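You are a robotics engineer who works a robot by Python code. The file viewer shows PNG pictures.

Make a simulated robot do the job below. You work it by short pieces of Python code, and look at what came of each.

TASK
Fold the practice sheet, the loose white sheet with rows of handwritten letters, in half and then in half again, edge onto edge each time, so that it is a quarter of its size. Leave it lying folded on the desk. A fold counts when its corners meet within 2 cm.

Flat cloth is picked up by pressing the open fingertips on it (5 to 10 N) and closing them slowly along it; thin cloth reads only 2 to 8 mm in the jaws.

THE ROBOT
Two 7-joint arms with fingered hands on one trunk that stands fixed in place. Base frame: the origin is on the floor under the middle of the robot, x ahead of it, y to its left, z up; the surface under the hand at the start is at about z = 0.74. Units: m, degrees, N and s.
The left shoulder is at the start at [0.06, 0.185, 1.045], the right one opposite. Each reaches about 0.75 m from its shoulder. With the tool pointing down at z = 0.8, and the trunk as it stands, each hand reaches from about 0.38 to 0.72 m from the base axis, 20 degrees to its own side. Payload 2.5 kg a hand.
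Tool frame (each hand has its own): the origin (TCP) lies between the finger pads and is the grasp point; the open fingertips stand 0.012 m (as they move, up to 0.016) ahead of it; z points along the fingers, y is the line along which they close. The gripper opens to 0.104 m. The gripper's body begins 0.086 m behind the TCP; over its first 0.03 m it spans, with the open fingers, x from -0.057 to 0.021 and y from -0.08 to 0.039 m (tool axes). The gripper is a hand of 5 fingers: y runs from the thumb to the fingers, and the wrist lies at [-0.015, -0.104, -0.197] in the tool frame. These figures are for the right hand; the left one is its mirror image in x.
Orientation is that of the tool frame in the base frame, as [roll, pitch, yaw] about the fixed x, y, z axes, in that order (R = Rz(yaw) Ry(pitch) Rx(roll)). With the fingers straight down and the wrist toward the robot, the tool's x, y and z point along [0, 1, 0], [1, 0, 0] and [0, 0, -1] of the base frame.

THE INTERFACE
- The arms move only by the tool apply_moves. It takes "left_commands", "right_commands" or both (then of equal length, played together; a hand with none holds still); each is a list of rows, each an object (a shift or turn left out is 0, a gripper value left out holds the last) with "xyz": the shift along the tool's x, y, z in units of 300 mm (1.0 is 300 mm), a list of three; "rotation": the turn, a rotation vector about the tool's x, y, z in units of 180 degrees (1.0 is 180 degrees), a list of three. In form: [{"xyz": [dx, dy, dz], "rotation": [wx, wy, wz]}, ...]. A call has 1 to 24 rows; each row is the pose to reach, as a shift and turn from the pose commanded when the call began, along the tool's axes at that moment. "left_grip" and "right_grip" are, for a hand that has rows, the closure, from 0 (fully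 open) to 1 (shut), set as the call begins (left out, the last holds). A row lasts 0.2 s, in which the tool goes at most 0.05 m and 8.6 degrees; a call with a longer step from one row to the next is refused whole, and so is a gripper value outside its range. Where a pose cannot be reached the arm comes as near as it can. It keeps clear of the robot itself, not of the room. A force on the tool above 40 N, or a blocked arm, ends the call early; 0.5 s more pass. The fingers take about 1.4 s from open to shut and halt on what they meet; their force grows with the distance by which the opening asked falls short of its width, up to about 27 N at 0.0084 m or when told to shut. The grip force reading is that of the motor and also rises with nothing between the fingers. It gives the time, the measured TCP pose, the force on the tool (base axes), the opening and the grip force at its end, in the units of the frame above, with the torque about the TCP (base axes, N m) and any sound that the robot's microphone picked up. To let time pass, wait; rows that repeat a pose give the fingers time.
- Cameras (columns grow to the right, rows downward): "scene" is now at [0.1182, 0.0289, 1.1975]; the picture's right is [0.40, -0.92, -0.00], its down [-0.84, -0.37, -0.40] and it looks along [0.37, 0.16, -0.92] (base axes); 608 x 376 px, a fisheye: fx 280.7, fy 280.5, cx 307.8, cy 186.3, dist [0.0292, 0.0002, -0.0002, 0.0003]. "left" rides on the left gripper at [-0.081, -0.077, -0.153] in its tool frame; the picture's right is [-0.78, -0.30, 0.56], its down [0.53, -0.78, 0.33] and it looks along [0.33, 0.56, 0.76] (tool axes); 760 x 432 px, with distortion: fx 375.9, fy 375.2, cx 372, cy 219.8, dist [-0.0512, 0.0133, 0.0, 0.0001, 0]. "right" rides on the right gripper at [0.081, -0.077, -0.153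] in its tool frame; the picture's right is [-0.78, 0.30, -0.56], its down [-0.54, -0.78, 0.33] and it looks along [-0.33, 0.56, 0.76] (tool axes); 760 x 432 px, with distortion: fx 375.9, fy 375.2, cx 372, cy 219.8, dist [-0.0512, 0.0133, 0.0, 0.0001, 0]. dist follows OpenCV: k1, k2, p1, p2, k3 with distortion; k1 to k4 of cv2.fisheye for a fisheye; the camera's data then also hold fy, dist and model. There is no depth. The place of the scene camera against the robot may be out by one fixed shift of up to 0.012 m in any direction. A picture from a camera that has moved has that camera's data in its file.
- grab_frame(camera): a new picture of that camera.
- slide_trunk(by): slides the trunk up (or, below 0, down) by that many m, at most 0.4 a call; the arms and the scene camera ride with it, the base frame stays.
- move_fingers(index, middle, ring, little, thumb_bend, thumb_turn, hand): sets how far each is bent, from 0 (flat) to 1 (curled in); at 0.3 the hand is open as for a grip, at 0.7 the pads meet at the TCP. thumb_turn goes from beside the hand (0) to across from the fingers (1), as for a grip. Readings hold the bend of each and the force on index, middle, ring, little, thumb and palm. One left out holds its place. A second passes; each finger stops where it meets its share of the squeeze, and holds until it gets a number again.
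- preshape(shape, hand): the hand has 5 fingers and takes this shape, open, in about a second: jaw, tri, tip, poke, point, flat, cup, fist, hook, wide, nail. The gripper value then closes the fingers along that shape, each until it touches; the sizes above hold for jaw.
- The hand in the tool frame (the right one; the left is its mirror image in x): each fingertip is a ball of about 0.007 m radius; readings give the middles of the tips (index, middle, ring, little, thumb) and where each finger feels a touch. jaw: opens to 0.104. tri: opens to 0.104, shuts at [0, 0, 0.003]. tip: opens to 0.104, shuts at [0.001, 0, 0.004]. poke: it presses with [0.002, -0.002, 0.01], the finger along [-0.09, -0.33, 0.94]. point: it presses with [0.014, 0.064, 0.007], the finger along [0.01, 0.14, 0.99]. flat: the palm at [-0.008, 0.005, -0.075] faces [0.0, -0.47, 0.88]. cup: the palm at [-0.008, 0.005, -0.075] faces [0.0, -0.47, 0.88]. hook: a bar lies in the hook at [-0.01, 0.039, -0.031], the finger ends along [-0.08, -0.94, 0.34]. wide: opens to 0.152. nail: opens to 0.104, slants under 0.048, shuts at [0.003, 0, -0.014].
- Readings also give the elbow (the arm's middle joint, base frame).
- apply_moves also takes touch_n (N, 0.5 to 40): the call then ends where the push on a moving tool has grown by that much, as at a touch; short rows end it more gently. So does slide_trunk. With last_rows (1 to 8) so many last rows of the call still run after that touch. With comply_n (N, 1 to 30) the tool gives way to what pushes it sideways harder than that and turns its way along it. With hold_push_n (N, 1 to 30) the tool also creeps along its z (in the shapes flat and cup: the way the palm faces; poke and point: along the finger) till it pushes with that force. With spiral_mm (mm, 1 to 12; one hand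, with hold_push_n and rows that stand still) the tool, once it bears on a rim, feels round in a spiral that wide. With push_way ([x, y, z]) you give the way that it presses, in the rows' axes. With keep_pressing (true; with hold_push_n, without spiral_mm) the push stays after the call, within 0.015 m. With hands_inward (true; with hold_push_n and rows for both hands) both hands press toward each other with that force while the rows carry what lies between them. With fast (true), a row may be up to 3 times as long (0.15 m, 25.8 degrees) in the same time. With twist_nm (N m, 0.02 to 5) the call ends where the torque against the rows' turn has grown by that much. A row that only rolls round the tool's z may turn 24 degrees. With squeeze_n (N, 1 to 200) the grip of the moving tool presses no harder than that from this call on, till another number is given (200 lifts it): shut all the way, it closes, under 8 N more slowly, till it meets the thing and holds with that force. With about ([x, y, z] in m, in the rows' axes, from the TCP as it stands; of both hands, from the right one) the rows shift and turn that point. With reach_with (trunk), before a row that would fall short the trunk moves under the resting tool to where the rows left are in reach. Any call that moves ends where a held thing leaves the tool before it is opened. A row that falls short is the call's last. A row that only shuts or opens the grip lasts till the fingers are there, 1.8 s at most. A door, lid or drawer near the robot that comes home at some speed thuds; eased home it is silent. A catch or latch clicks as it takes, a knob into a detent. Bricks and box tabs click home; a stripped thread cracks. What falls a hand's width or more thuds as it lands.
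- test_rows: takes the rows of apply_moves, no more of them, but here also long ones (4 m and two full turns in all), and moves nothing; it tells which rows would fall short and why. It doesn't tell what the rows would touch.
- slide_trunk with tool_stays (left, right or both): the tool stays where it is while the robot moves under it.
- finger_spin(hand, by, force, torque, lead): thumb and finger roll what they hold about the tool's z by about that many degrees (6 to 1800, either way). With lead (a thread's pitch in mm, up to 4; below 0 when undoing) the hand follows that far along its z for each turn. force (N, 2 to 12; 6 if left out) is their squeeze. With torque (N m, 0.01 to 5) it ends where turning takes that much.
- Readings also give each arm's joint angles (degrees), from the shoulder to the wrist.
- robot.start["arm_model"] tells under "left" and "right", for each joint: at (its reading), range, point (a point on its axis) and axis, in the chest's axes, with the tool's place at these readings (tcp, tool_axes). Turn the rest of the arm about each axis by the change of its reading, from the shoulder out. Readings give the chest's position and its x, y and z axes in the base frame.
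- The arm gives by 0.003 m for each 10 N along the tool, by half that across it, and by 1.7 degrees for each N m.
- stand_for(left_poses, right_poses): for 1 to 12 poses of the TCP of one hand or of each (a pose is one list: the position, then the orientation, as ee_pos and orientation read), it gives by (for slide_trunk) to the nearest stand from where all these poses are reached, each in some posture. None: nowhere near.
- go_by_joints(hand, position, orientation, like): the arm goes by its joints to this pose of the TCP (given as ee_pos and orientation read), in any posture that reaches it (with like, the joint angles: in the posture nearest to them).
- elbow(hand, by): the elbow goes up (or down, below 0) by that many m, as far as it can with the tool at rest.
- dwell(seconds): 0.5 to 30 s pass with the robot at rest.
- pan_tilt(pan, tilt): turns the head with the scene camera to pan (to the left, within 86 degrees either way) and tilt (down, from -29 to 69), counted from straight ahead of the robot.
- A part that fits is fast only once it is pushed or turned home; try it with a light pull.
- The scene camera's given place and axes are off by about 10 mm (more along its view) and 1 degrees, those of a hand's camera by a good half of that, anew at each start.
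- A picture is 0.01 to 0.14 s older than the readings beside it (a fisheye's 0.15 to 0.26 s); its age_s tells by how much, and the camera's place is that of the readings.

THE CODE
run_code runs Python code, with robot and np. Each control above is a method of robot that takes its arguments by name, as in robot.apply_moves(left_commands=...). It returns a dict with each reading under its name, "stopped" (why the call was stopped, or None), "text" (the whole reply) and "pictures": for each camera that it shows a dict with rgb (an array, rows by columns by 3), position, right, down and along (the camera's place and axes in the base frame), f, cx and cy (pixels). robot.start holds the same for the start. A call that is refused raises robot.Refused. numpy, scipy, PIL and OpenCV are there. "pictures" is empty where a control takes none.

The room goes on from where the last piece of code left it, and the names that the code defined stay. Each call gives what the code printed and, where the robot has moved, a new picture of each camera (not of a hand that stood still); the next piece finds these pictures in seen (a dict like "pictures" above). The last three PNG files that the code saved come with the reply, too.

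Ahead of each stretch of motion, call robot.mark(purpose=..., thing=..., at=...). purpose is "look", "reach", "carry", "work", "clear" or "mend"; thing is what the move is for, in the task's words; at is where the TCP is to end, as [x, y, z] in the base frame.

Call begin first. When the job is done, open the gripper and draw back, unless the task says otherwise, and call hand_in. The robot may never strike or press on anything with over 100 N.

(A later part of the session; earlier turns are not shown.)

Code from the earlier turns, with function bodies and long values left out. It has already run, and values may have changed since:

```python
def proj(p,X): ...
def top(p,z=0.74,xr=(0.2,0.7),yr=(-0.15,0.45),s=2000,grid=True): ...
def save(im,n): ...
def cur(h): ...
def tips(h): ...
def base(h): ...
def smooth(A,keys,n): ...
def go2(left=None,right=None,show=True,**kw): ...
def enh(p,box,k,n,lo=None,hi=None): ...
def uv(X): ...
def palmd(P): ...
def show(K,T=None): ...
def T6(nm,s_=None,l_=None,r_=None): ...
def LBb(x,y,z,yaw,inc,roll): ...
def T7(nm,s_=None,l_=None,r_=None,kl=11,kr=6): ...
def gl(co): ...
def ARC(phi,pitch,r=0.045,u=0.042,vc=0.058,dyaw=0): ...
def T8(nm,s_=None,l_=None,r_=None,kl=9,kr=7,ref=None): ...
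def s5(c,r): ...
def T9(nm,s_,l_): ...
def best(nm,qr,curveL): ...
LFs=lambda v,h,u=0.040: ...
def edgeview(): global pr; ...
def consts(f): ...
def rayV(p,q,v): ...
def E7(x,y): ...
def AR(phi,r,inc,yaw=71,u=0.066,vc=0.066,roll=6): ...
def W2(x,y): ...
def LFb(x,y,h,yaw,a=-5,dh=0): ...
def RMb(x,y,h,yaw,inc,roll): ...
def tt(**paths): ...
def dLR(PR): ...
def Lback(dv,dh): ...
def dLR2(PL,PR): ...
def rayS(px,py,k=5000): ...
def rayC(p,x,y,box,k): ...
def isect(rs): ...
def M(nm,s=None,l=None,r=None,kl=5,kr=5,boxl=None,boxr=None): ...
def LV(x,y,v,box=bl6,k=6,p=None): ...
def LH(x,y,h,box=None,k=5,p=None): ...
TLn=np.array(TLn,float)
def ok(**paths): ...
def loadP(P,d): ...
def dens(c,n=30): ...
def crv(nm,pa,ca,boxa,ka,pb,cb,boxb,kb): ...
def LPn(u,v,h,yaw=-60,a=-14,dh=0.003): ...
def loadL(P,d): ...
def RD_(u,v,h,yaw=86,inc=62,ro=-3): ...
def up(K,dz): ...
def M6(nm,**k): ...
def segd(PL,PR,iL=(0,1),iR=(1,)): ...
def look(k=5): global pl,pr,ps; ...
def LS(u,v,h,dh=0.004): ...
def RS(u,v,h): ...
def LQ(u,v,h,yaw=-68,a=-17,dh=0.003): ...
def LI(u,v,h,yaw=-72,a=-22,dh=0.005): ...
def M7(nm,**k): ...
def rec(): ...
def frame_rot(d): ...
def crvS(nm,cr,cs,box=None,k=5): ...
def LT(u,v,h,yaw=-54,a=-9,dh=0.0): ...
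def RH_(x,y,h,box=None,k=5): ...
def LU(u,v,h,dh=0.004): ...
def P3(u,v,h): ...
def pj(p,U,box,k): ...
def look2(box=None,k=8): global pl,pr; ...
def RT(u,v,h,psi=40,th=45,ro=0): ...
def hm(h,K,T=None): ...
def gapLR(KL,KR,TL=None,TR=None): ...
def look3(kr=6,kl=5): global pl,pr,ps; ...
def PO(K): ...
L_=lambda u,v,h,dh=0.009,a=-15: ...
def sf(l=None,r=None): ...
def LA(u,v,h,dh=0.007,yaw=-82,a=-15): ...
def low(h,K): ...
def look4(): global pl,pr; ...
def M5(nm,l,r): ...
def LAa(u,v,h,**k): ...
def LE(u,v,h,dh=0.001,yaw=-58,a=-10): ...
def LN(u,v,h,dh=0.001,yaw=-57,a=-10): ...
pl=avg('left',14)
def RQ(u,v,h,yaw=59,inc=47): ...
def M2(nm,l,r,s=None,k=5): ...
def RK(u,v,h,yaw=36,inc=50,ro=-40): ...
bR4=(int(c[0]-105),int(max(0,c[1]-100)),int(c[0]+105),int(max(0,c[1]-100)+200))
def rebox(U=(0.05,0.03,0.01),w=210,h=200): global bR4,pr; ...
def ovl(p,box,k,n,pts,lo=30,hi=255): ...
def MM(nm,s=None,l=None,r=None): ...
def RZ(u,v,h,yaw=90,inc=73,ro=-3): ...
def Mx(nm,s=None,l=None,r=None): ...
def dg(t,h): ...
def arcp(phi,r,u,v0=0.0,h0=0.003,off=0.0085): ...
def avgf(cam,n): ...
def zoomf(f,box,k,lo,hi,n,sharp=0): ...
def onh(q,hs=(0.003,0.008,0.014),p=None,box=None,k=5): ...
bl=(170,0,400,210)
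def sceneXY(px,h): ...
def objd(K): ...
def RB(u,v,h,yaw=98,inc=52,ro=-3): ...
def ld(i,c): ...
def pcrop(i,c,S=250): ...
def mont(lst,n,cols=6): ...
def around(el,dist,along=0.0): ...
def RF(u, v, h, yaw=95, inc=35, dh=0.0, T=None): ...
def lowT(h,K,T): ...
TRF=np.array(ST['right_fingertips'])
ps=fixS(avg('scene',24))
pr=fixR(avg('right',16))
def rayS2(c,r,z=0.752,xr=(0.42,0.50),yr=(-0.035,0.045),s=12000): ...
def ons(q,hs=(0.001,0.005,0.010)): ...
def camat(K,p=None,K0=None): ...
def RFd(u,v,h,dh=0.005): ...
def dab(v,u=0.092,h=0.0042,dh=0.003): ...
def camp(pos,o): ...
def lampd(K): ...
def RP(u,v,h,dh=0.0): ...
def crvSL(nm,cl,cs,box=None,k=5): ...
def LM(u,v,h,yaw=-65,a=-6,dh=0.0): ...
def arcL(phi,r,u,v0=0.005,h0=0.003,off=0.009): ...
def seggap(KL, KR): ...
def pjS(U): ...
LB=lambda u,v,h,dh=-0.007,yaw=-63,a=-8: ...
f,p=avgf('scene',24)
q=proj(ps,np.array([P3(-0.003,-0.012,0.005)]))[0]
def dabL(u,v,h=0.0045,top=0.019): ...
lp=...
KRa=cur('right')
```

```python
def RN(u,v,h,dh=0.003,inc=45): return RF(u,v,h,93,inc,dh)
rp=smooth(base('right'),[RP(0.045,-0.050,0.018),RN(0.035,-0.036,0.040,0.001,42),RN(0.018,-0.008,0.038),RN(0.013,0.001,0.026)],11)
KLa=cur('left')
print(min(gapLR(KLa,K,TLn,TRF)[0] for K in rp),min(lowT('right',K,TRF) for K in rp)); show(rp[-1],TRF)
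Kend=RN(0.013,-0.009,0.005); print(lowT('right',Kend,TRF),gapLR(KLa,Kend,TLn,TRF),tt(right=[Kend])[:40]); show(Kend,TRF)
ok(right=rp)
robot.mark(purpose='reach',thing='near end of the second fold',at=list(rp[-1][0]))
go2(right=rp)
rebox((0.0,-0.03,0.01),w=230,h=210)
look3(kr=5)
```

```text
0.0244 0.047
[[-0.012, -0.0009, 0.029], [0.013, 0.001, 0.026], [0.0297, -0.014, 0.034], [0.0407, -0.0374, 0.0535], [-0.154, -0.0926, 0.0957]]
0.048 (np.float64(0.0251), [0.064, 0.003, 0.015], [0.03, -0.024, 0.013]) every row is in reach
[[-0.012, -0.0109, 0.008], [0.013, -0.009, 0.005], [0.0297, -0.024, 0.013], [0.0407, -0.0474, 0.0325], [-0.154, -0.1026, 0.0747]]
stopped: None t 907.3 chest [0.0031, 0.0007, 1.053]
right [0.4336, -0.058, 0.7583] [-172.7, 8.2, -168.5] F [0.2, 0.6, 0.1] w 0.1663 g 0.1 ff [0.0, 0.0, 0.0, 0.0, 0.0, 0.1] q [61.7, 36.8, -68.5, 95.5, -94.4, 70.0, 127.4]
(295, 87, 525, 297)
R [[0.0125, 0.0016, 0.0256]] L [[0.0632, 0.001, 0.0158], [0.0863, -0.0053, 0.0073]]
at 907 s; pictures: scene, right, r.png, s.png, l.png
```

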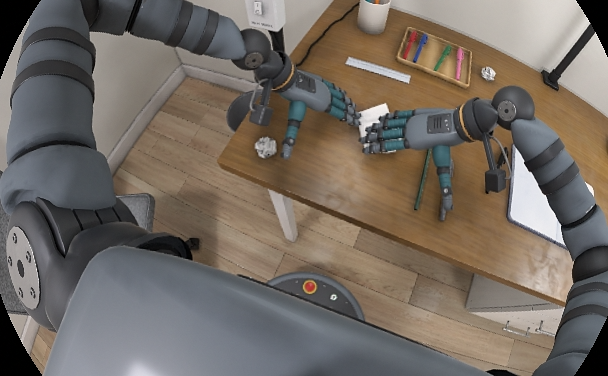

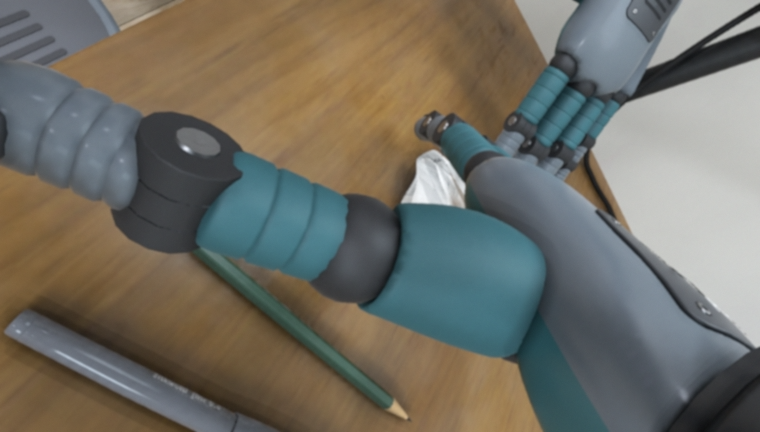

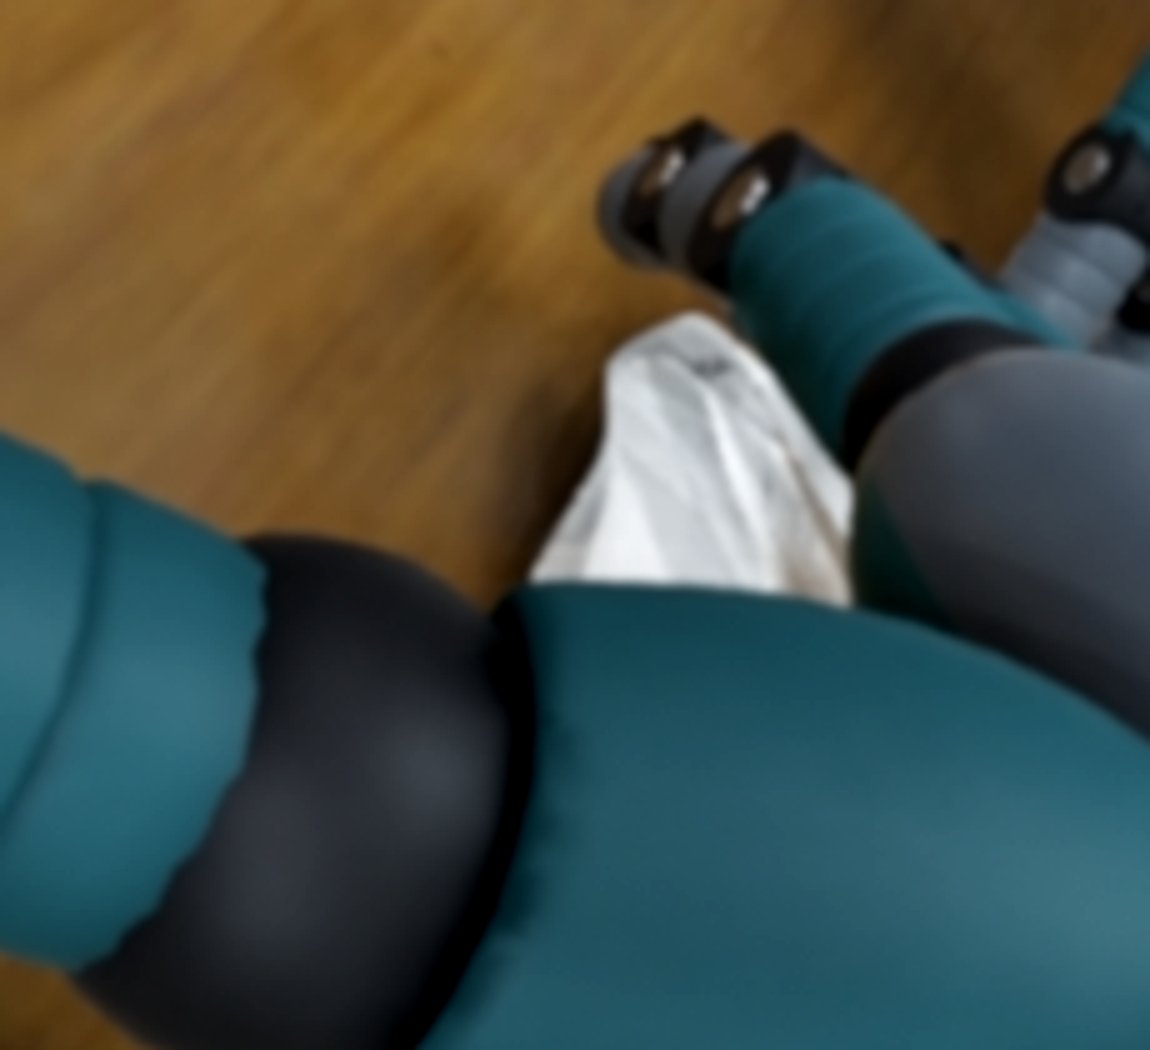

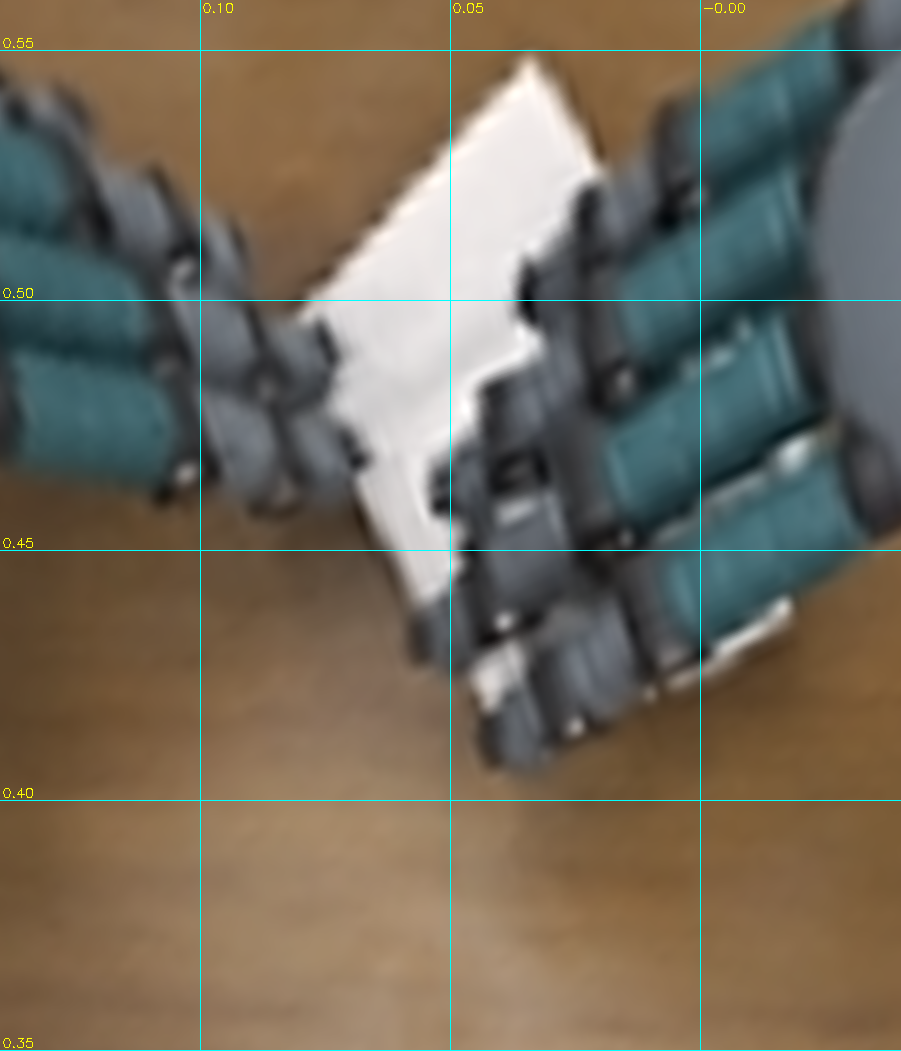

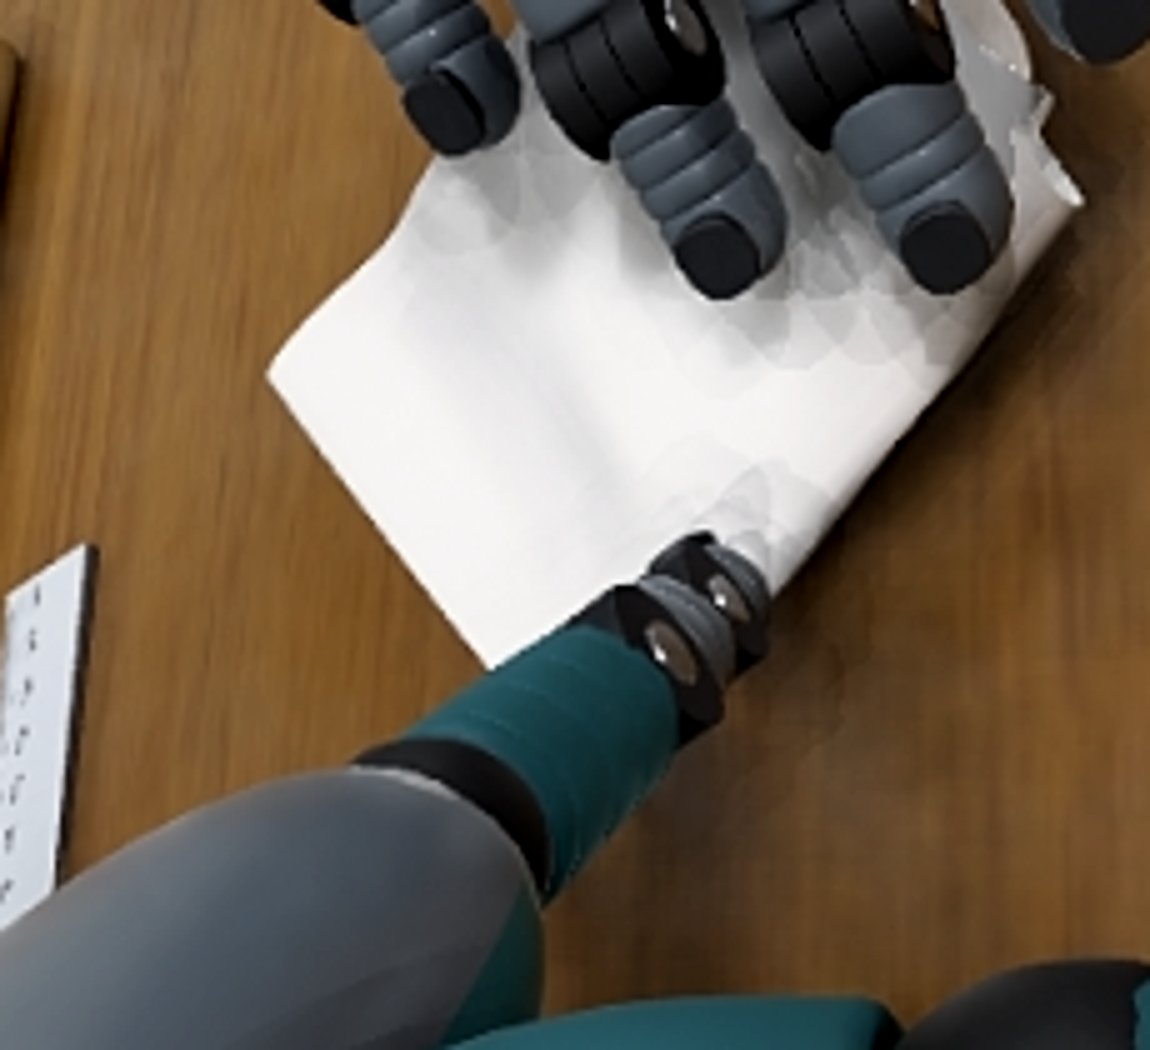

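```python
Mx('CR',s=(530,55),l=(268,375))
Mx('outer',l=(1085,203),r=(690,314)); Mx('outer b',l=(1085,203),r=(610,362)); Mx('outer c',l=(1060,212),r=(700,314))
Mx('inner',l=(1052,92),r=(608,365))
for q in [(1085,203),(1060,215),(1000,315),(940,390),(860,495),(780,595),(1052,92),(1040,135)]: print(q,onh(q,(0.002,0.006,0.01,0.014),pl,bl))
f,p=avgf('left',16); zoomf(f,(355,0,400,70),13,60,255,'l2.png')
f,p=avgf('right',16); zoomf(f,(395,140,470,210),12,120,255,'r2.png',sharp=0.7)
```

```text
CR [0.0908, -0.0598, 0.0391] [0.0019, 0.0019]
outer [0.0054, 0.0015, 0.0159] [0.0037, 0.0037]
outer b [0.0039, -0.0051, 0.008] [0.0007, 0.0007]
outer c [0.0072, 0.0015, 0.0169] [0.003, 0.003]
inner [-0.0021, -0.011, 0.0153] [0.0004, 0.0004]
(1085, 203) [[4, -12, 2], [4, -7, 6], [3, -2, 10], [3, 3, 14]]
(1060, 215) [[7, -13, 2], [6, -8, 6], [6, -4, 10], [5, 1, 14]]
(1000, 315) [[19, -9, 2], [18, -5, 6], [17, 0, 10], [16, 5, 14]]
(940, 390) [[30, -8, 2], [29, -3, 6], [27, 1, 10], [26, 6, 14]]
(860, 495) [[45, -6, 2], [43, -1, 6], [42, 3, 10], [40, 8, 14]]
(780, 595) [[60, -4, 2], [58, 0, 6], [56, 5, 10], [54, 10, 14]]
(1052, 92) [[0, -29, 2], [-1, -24, 6], [-1, -18, 10], [-2, -13, 14]]
(1040, 135) [[3, -25, 2], [3, -20, 6], [3, -15, 10], [2, -10, 14]]
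at 907 s; pictures: l2.png, r2.png
```

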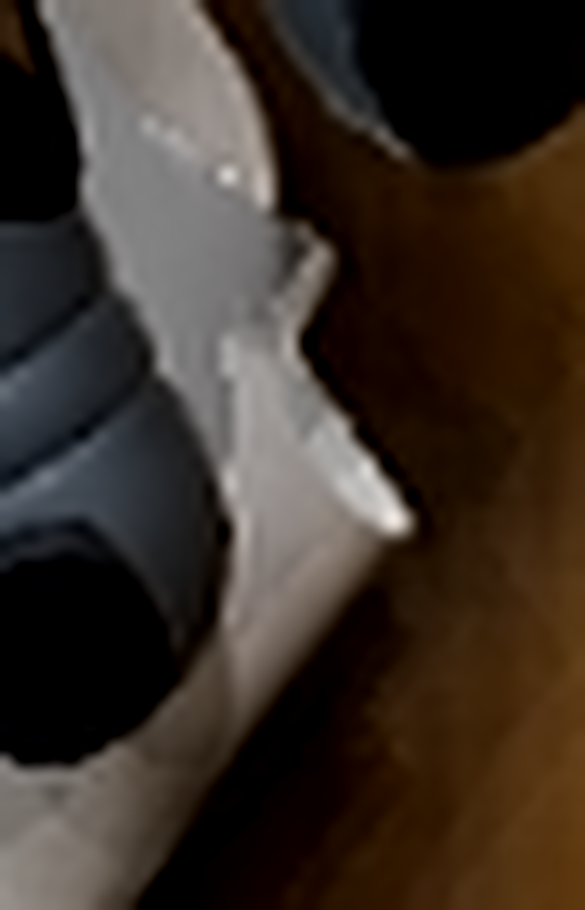

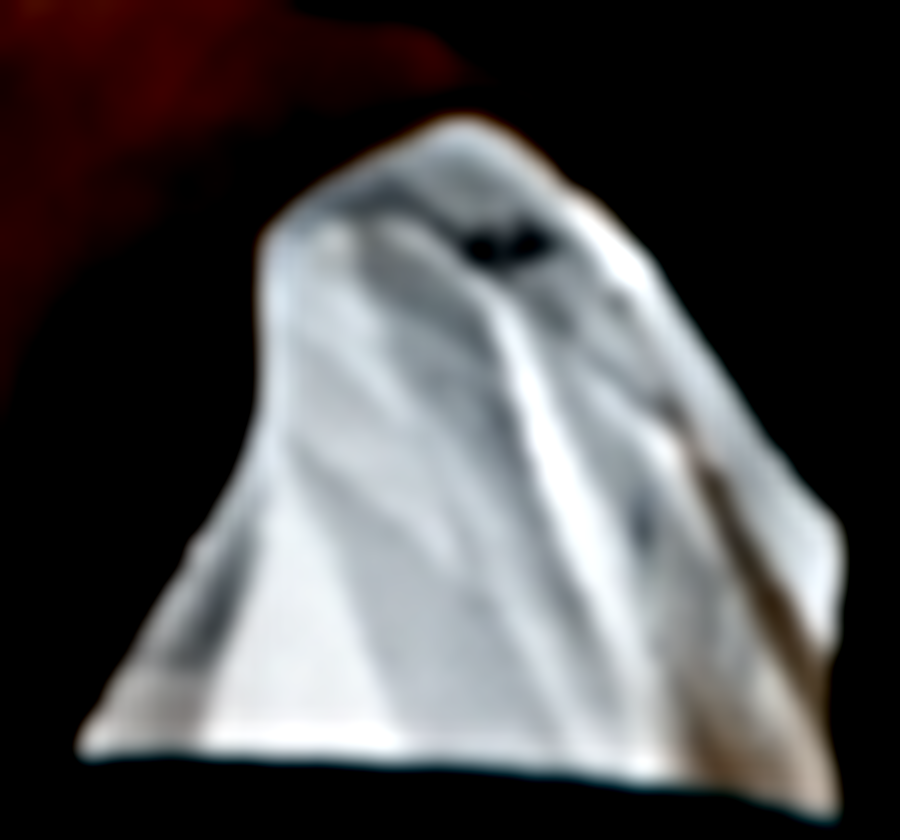

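```python
rp=smooth(base('right'),[RN(0.013,-0.0045,0.0205),RN(0.013,-0.009,0.015),RN(0.013,-0.011,0.010)],8)+[RN(0.013,-0.0115,0.0075),RN(0.013,-0.0115,0.0055),RN(0.013,-0.0115,0.0045),RN(0.013,-0.0115,0.0045)]
ok(right=rp)
robot.mark(purpose='work',thing='practice sheet: crease the second fold',at=list(rp[-1][0]))
go2(right=rp)
print(uv(tips('right')).round(4).tolist())
look3(kr=5)
```

```text
stopped: None t 910.1 chest [0.0029, 0.0005, 1.053]
right [0.4383, -0.0701, 0.7381] [-173.1, 8.4, -168.6] F [0.2, -0.8, 4.0] w 0.1663 g 0.1 ff [0.0, 0.0, 0.0, 0.0, 0.1, 0.0] q [59.3, 37.5, -68.6, 92.5, -94.1, 67.9, 122.7]
[[-0.0142, -0.0138, 0.0099], [0.0115, -0.0108, 0.0071], [0.0287, -0.0268, 0.0143], [0.0397, -0.0502, 0.0338], [-0.1551, -0.1063, 0.0747]]
R [[0.0115, -0.0108, 0.0071]] L [[0.0631, 0.001, 0.0158], [0.0883, -0.0053, 0.0084]]
at 910 s; pictures: scene, right, r.png, s.png, l.png
```

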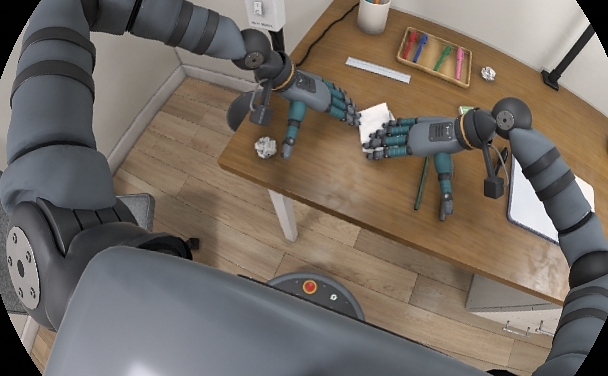

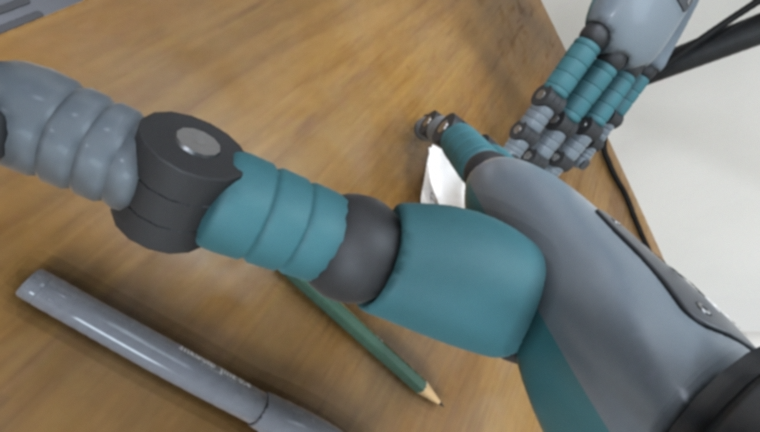

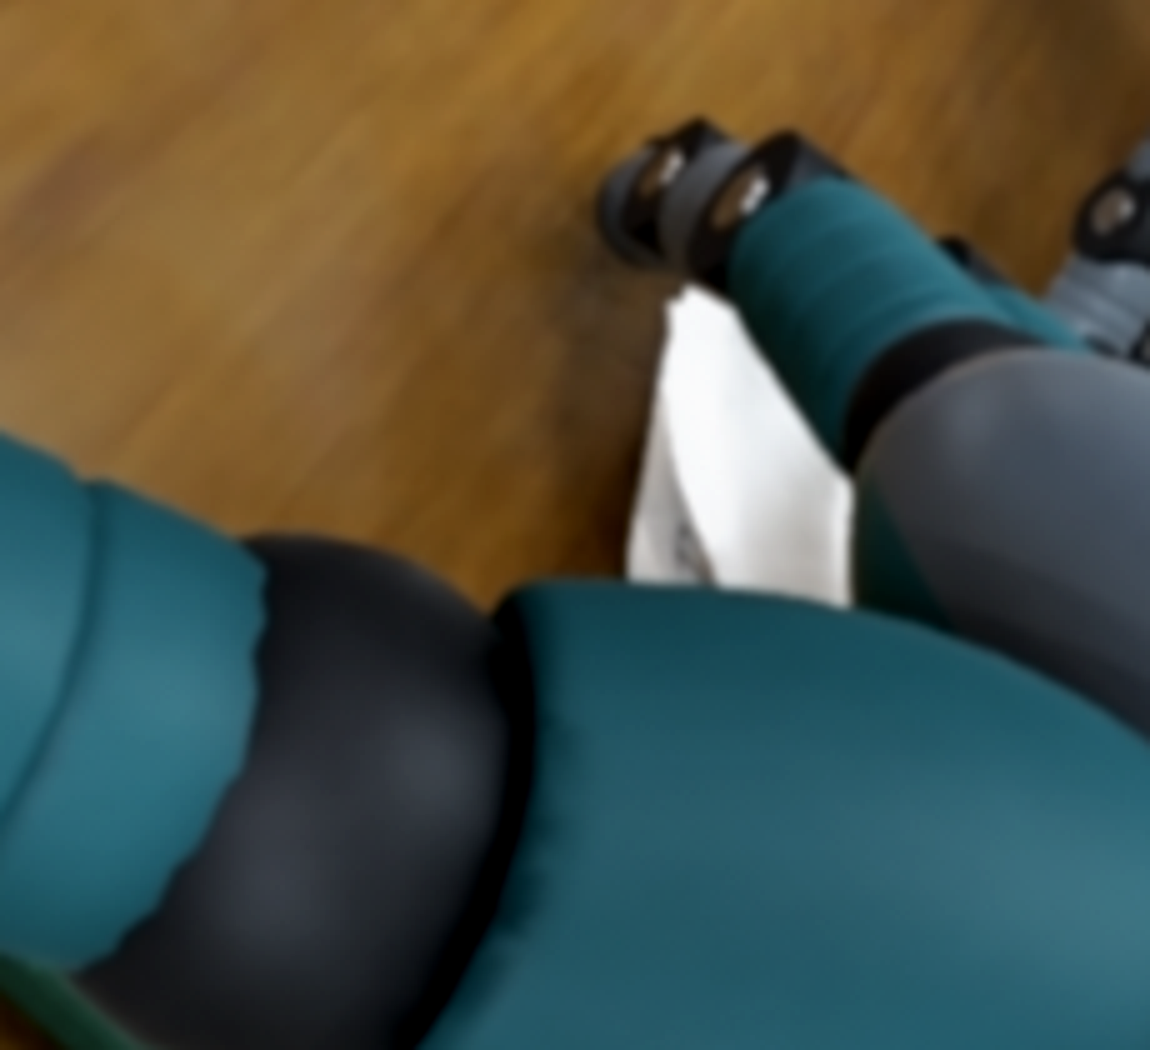

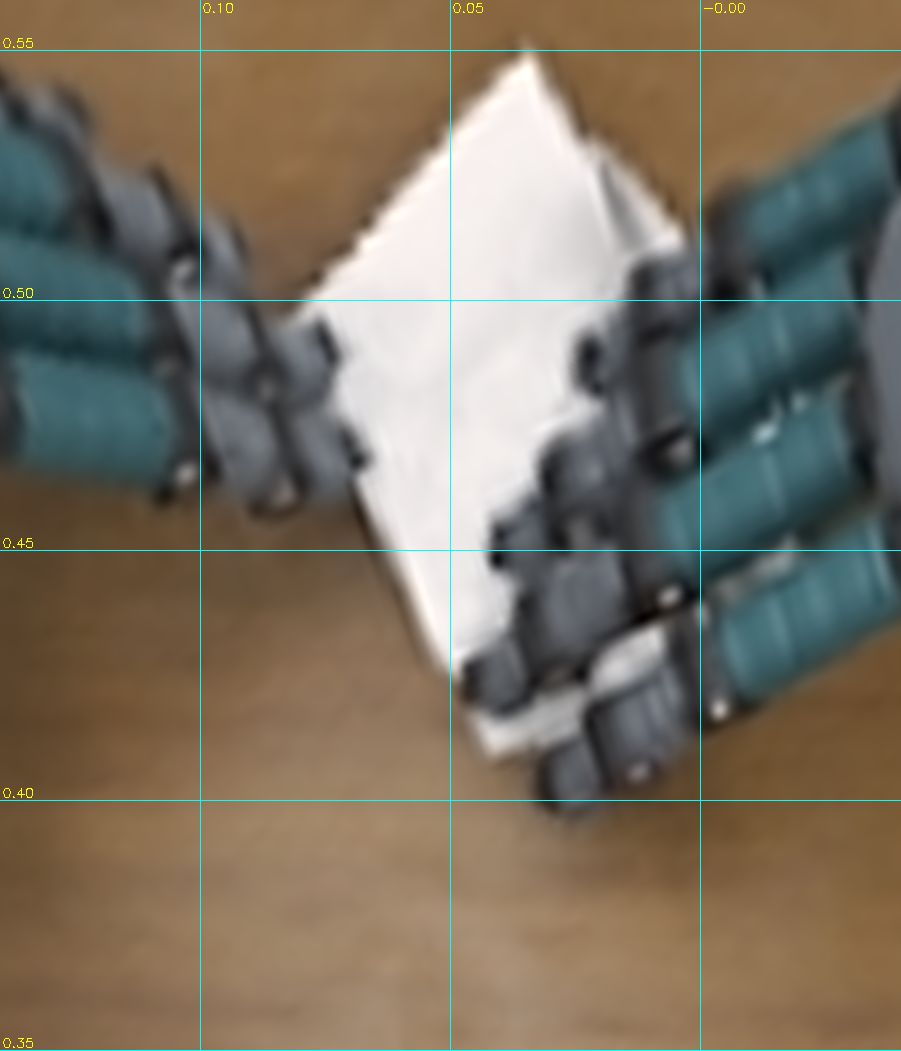

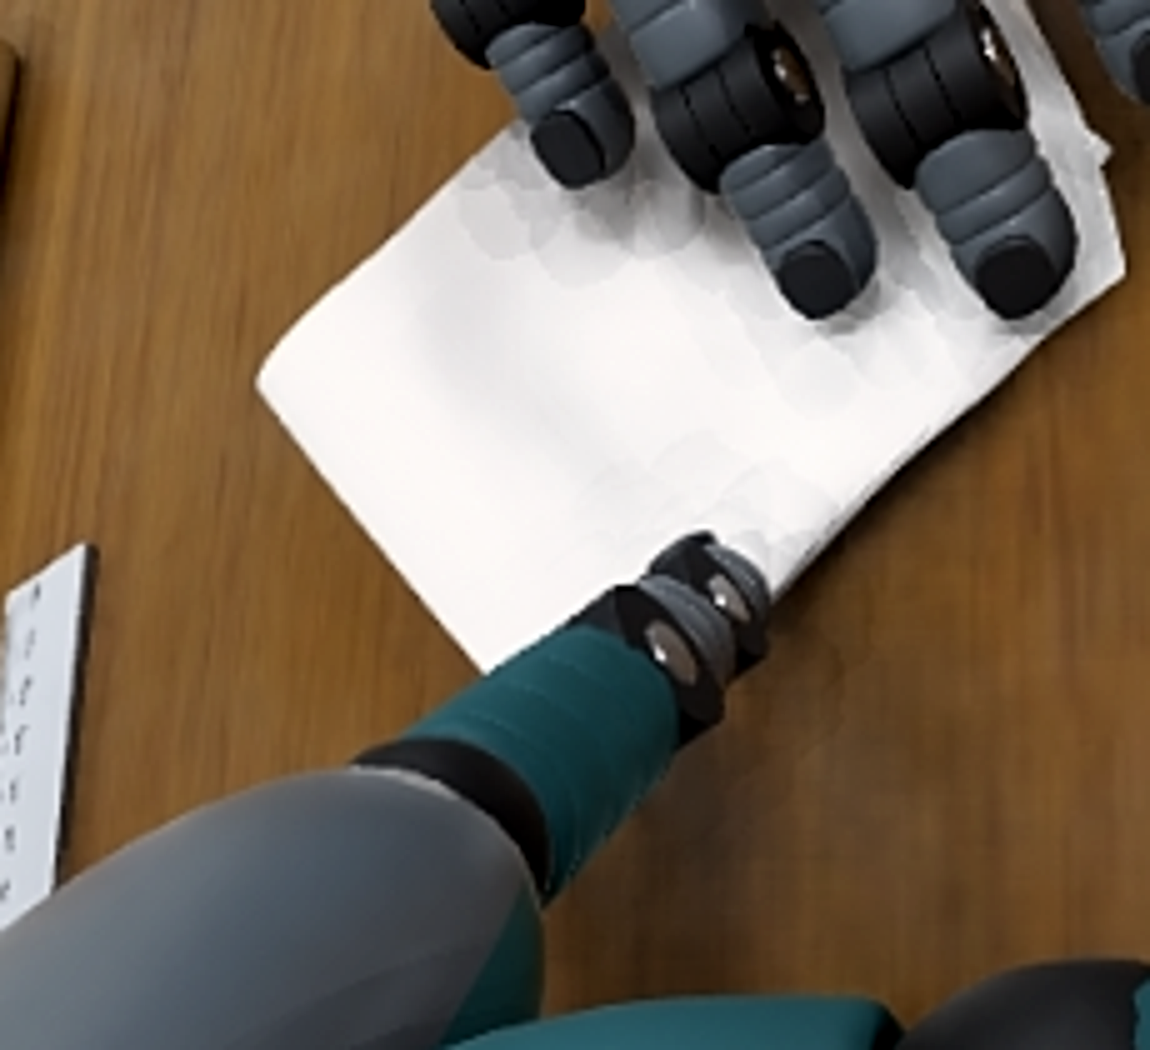

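```python
for q in [(1125,275),(1040,345),(930,440),(860,510),(780,600),(1112,150)]: print(q,onh(q,(0.001,0.004,0.008),pl,bl))
for q in [(490,757),(445,670),(400,570),(360,490),(688,240),(600,145)]: print(q,ons(q,(0.001,0.004,0.008)))
Mx('near',s=(490,757),l=(1125,275))
Mx('CR',s=(528,42),l=(257,383))
```

```text
(1125, 275) [[5, 0, 1], [5, 3, 4], [4, 8, 8]]
(1040, 345) [[17, -2, 1], [17, 1, 4], [16, 6, 8]]
(930, 440) [[34, -5, 1], [33, -1, 4], [32, 3, 8]]
(860, 510) [[46, -5, 1], [45, -2, 4], [43, 3, 8]]
(780, 600) [[61, -5, 1], [60, -1, 4], [57, 3, 8]]
(1112, 150) [[-2, -15, 1], [-2, -12, 4], [-2, -7, 8]]
(490, 757) [[0, 0, 1], [-2, 1, 4], [-4, 2, 8]]
(445, 670) [[20, -1, 1], [18, 0, 4], [16, 1, 8]]
(400, 570) [[42, -3, 1], [40, -2, 4], [37, -1, 8]]
(360, 490) [[60, -4, 1], [58, -3, 4], [55, -2, 8]]
(688, 240) [[71, -86, 1], [69, -85, 4], [66, -83, 8]]
(600, 145) [[97, -80, 1], [95, -79, 4], [91, -77, 8]]
near [0.0043, -0.0021, -0.0027] [0.0019, 0.0019]
CR [0.0929, -0.0606, 0.0393] [0.0018, 0.0018]
at 910 s; pictures: none, as the robot has not moved
```

```python
def dabR(u,v,h=0.0045): return [RN(u,v+0.004,0.016),RN(u,v+0.0015,0.0105),RN(u,v,0.007),RN(u,v,h),RN(u,v,h)]
rp=[RN(0.013,-0.010,0.012)]+dabR(0.005,-0.007)+[RN(0.007,-0.006,0.013)]+dabR(0.025,-0.008)+[RN(0.026,-0.007,0.012)]+dabR(0.037,-0.0085)+[RN(0.038,-0.008,0.012)]+dabR(0.046,-0.009)
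KLa=cur('left')
print(len(rp),min(gapLR(KLa,K,TLn,TRF)[0] for K in rp),gapLR(KLa,rp[-1],TLn,TRF))
ok(right=rp)
go2(right=rp)
rp=smooth(base('right'),[RN(0.046,-0.010,0.018),RN(0.046,-0.028,0.036,0.002,43),RP(0.046,-0.044,0.032),RP(0.047,-0.049,0.016)],12)
ok(right=rp)
go2(right=rp)
rebox((0.03,-0.04,0.01),w=230,h=210)
look3(kr=5)
```

```text
24 0.0012 (np.float64(0.0051), [0.064, 0.003, 0.014], [0.046, -0.009, 0.004])
stopped: None t 915.1 chest [0.0031, 0.0007, 1.053]
right [0.4669, -0.0507, 0.7387] [-173.1, 8.4, -168.6] F [-0.2, -0.4, 3.2] w 0.1663 g 0.2 ff [0.1, 0.0, 0.0, 0.1, 0.0, 0.1] q [61.6, 30.7, -68.5, 82.8, -93.8, 69.0, 119.8]
stopped: None t 918.0 chest [0.0033, 0.001, 1.0543]
right [0.4959, -0.0818, 0.7412] [-176.7, 13.7, -165.1] F [-0.7, -0.4, 0.3] w 0.1663 g 0.1 ff [0.1, 0.0, 0.1, 0.0, 0.0, 0.0] q [60.1, 33.7, -64.0, 76.3, -87.3, 68.5, 102.2]
(313, 21, 543, 231)
R [[0.0475, -0.048, 0.0171]] L [[0.0631, 0.0008, 0.0157], [0.0872, -0.0068, 0.0073]]
at 918 s; pictures: scene, right, r.png, s.png, l.png
```

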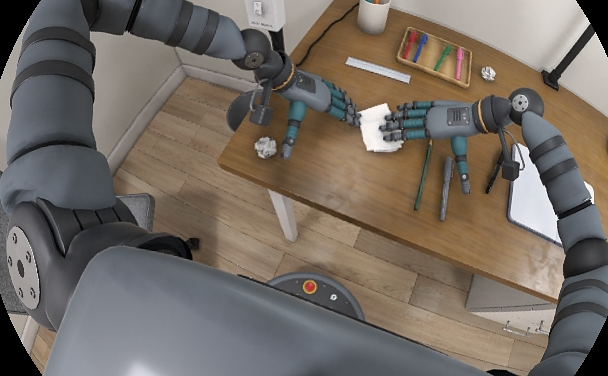

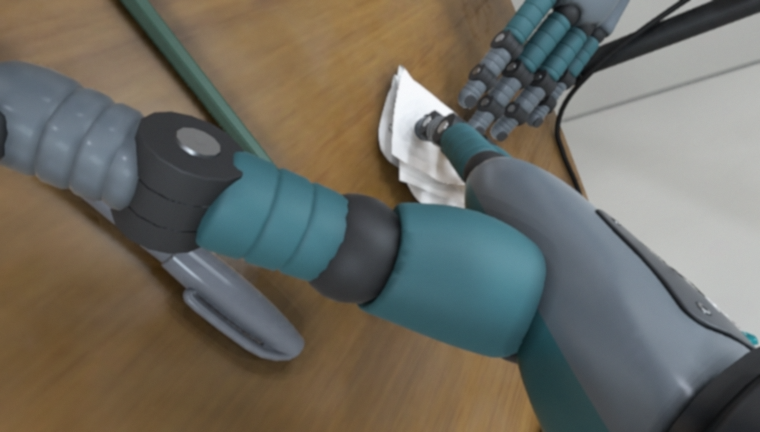

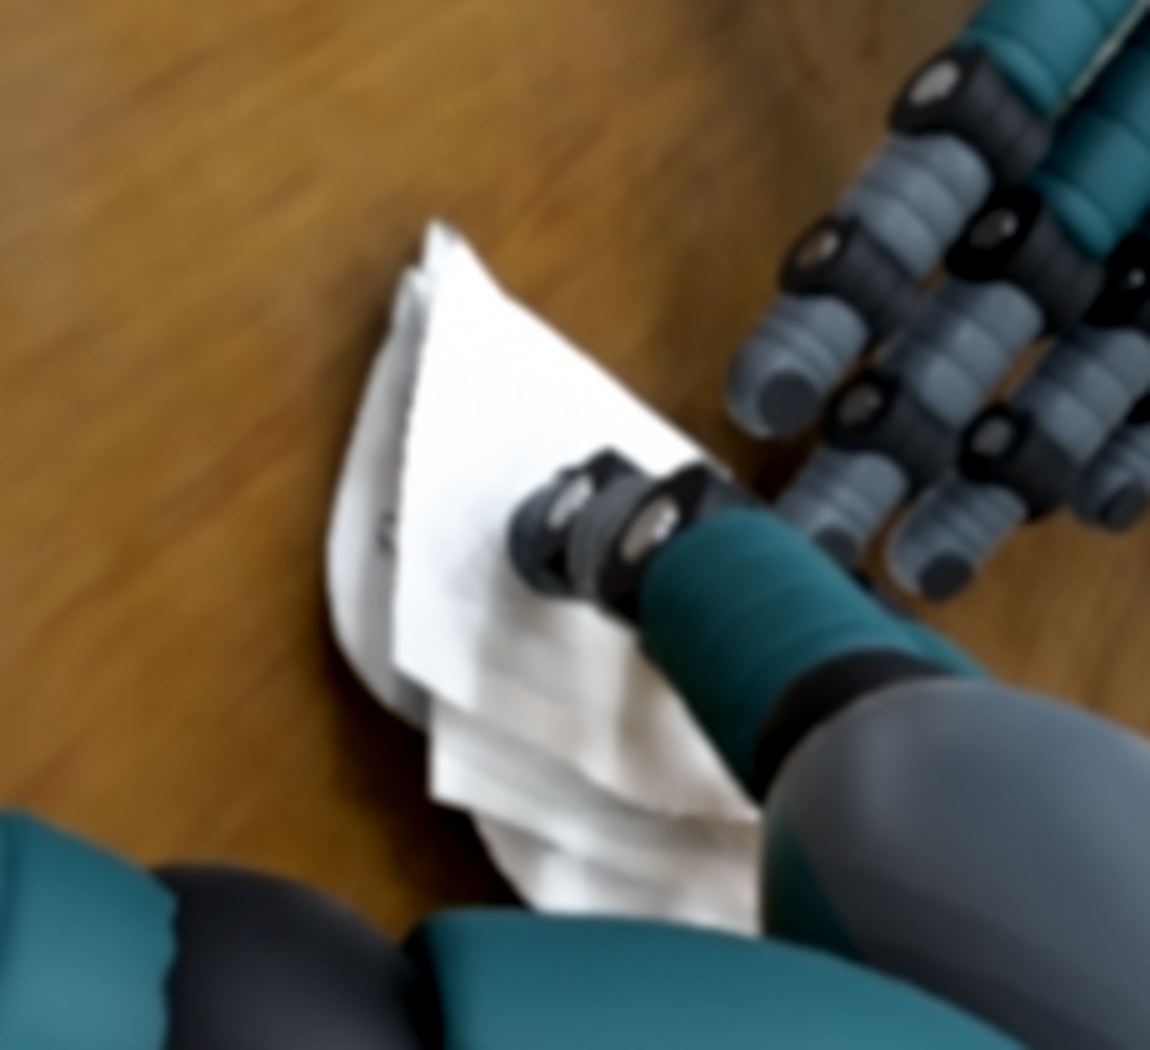

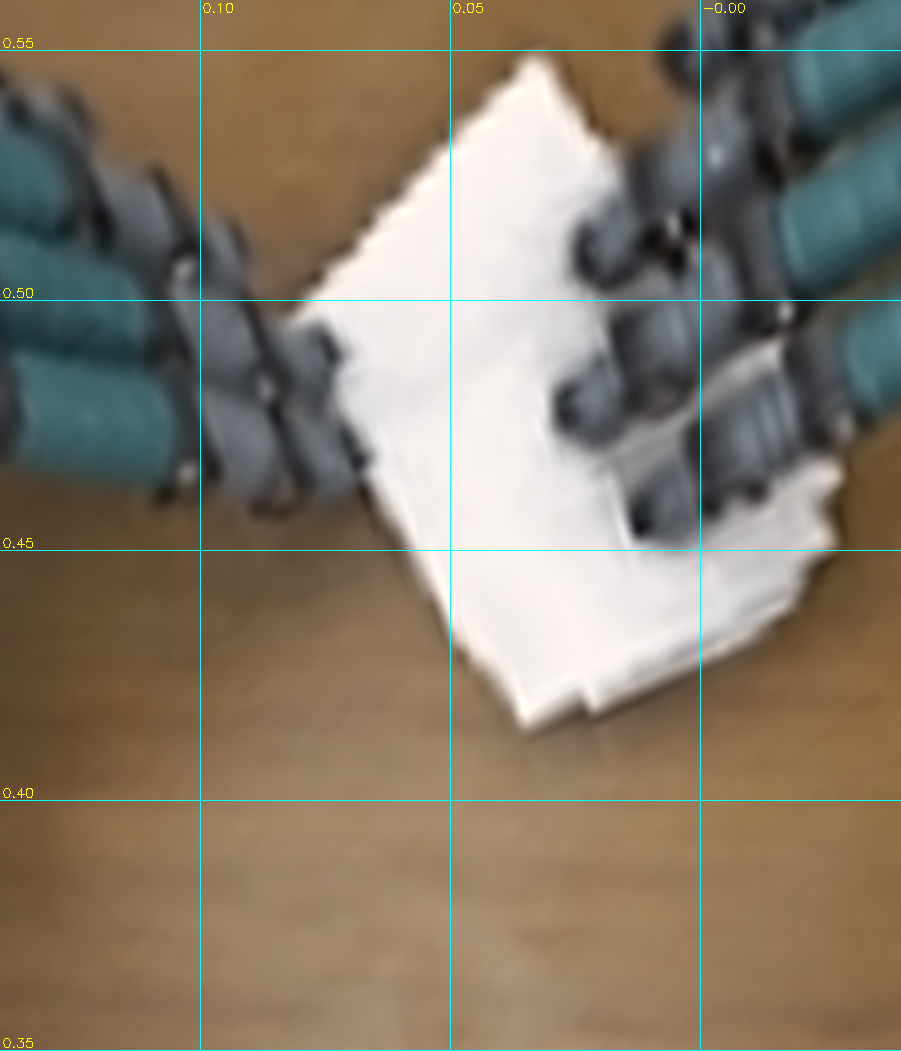

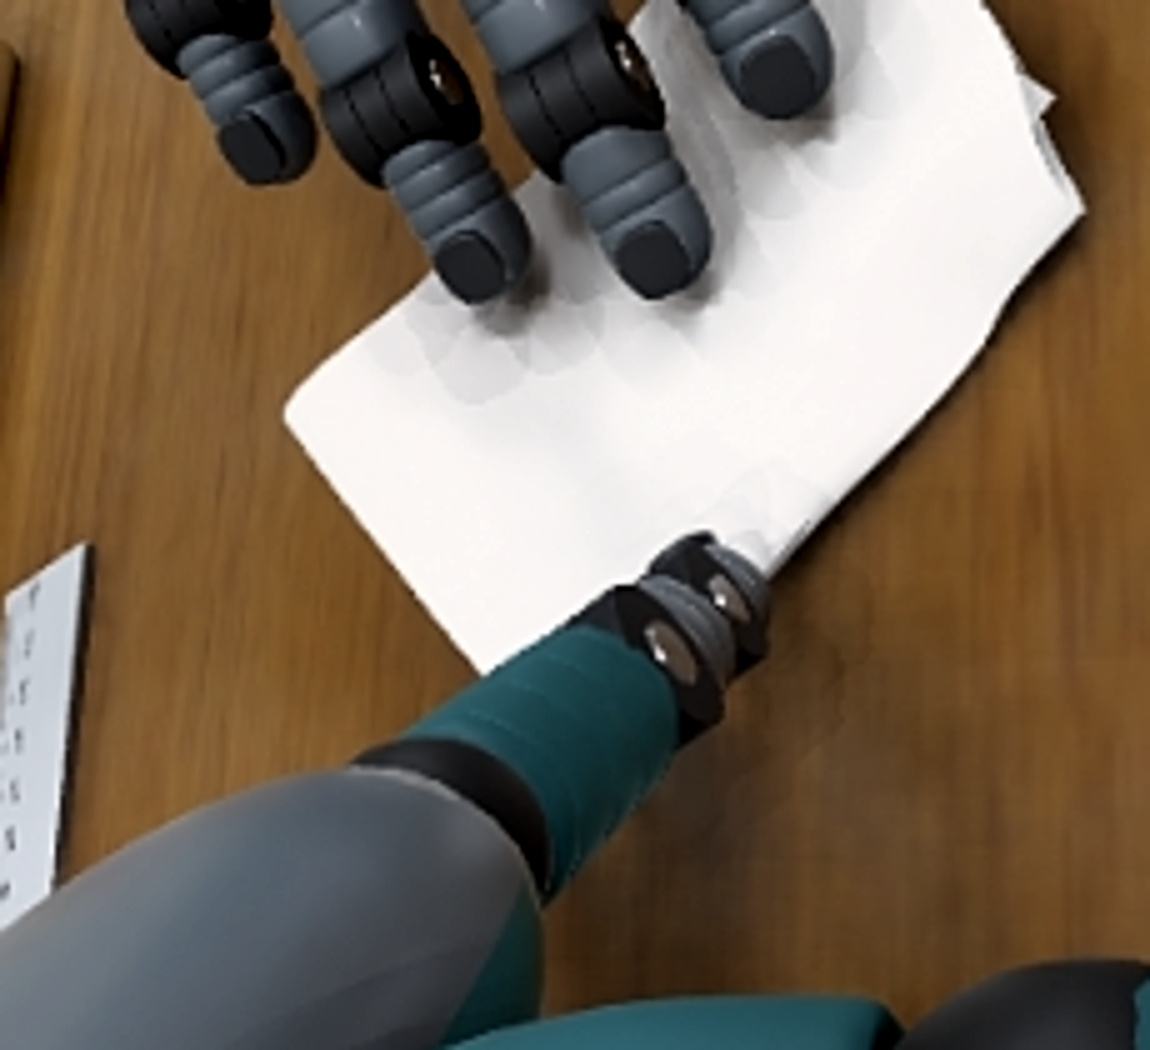

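```python
for s_ in [(836,545),(842,478),(793,607),(808,560)]:
    Mx('LR'+str(s_),s=s_,r=(393,665)); Mx('UR'+str(s_),s=s_,r=(432,798)); Mx('LL'+str(s_),s=s_,r=(345,645))
for q in [(475,818),(500,870),(530,908)]: print(q,onh(q,(0.002,0.005,0.008,0.012)))
for q in [(330,560),(340,635),(375,690),(425,728)]: print(q,onh(q,(0.002,0.005,0.008,0.012)))
Mx('CR',s=(537,52),l=(285,415))
Mx('outer',s=(528,730),l=(1085,210),r=(435,220)); Mx('inner',s=(595,715),l=(1055,97),r=(410,268))
im=top(ps,0.745,(0.40,0.50),(-0.05,0.05),10000,grid=False); save(np.clip((im.astype(float)-100)/(255-100)*255,0,255).astype(np.uint8),'s2.png')
f,p=avgf('right',16); zoomf(f,(365,110,465,210),10,60,255,'r2.png',sharp=0.7)
```

```text
LR(836, 545) [-0.0004, -0.0782, 0.0109] [0.0018, 0.0018]
UR(836, 545) [0.0093, -0.0845, 0.0035] [0.0069, 0.0069]
LL(836, 545) [-0.0025, -0.0776, 0.0092] [0.0009, 0.0009]
LR(842, 478) [0.002, -0.0809, 0.0156] [0.0033, 0.0033]
UR(842, 478) [0.0121, -0.0872, 0.0078] [0.0016, 0.0016]
LL(842, 478) [-0.0003, -0.0805, 0.0141] [0.006, 0.006]
LR(793, 607) [0.0029, -0.0708, 0.0018] [0.0062, 0.0062]
UR(793, 607) [0.0128, -0.0774, -0.0058] [0.0116, 0.0116]
LL(793, 607) [0.0009, -0.0702, -0.0003] [0.0033, 0.0033]
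LR(808, 560) [0.003, -0.0742, 0.0064] [0.0026, 0.0026]
UR(808, 560) [0.0131, -0.0807, -0.0013] [0.0078, 0.0078]
LL(808, 560) [0.001, -0.0737, 0.0046] [0.0003, 0.0003]
(475, 818) [[28, -81, 2], [25, -83, 5], [21, -86, 8], [17, -89, 12]]
(500, 870) [[34, -85, 2], [30, -87, 5], [27, -90, 8], [22, -93, 12]]
(530, 908) [[40, -87, 2], [37, -90, 5], [33, -92, 8], [28, -95, 12]]
(330, 560) [[-1, -63, 2], [-4, -66, 5], [-7, -68, 8], [-10, -72, 12]]
(340, 635) [[2, -71, 2], [-1, -73, 5], [-4, -76, 8], [-7, -80, 12]]
(375, 690) [[9, -74, 2], [6, -77, 5], [3, -79, 8], [-1, -83, 12]]
(425, 728) [[18, -74, 2], [14, -77, 5], [11, -80, 8], [7, -83, 12]]
CR [0.0969, -0.0646, 0.0317] [0.002, 0.002]
outer [0.0028, -0.0088, 0.0034] [0.0026, 0.0014, 0.0014]
inner [-0.0023, -0.0219, 0.0058] [0.0028, 0.0015, 0.0014]
at 918 s; pictures: s2.png, r2.png
```

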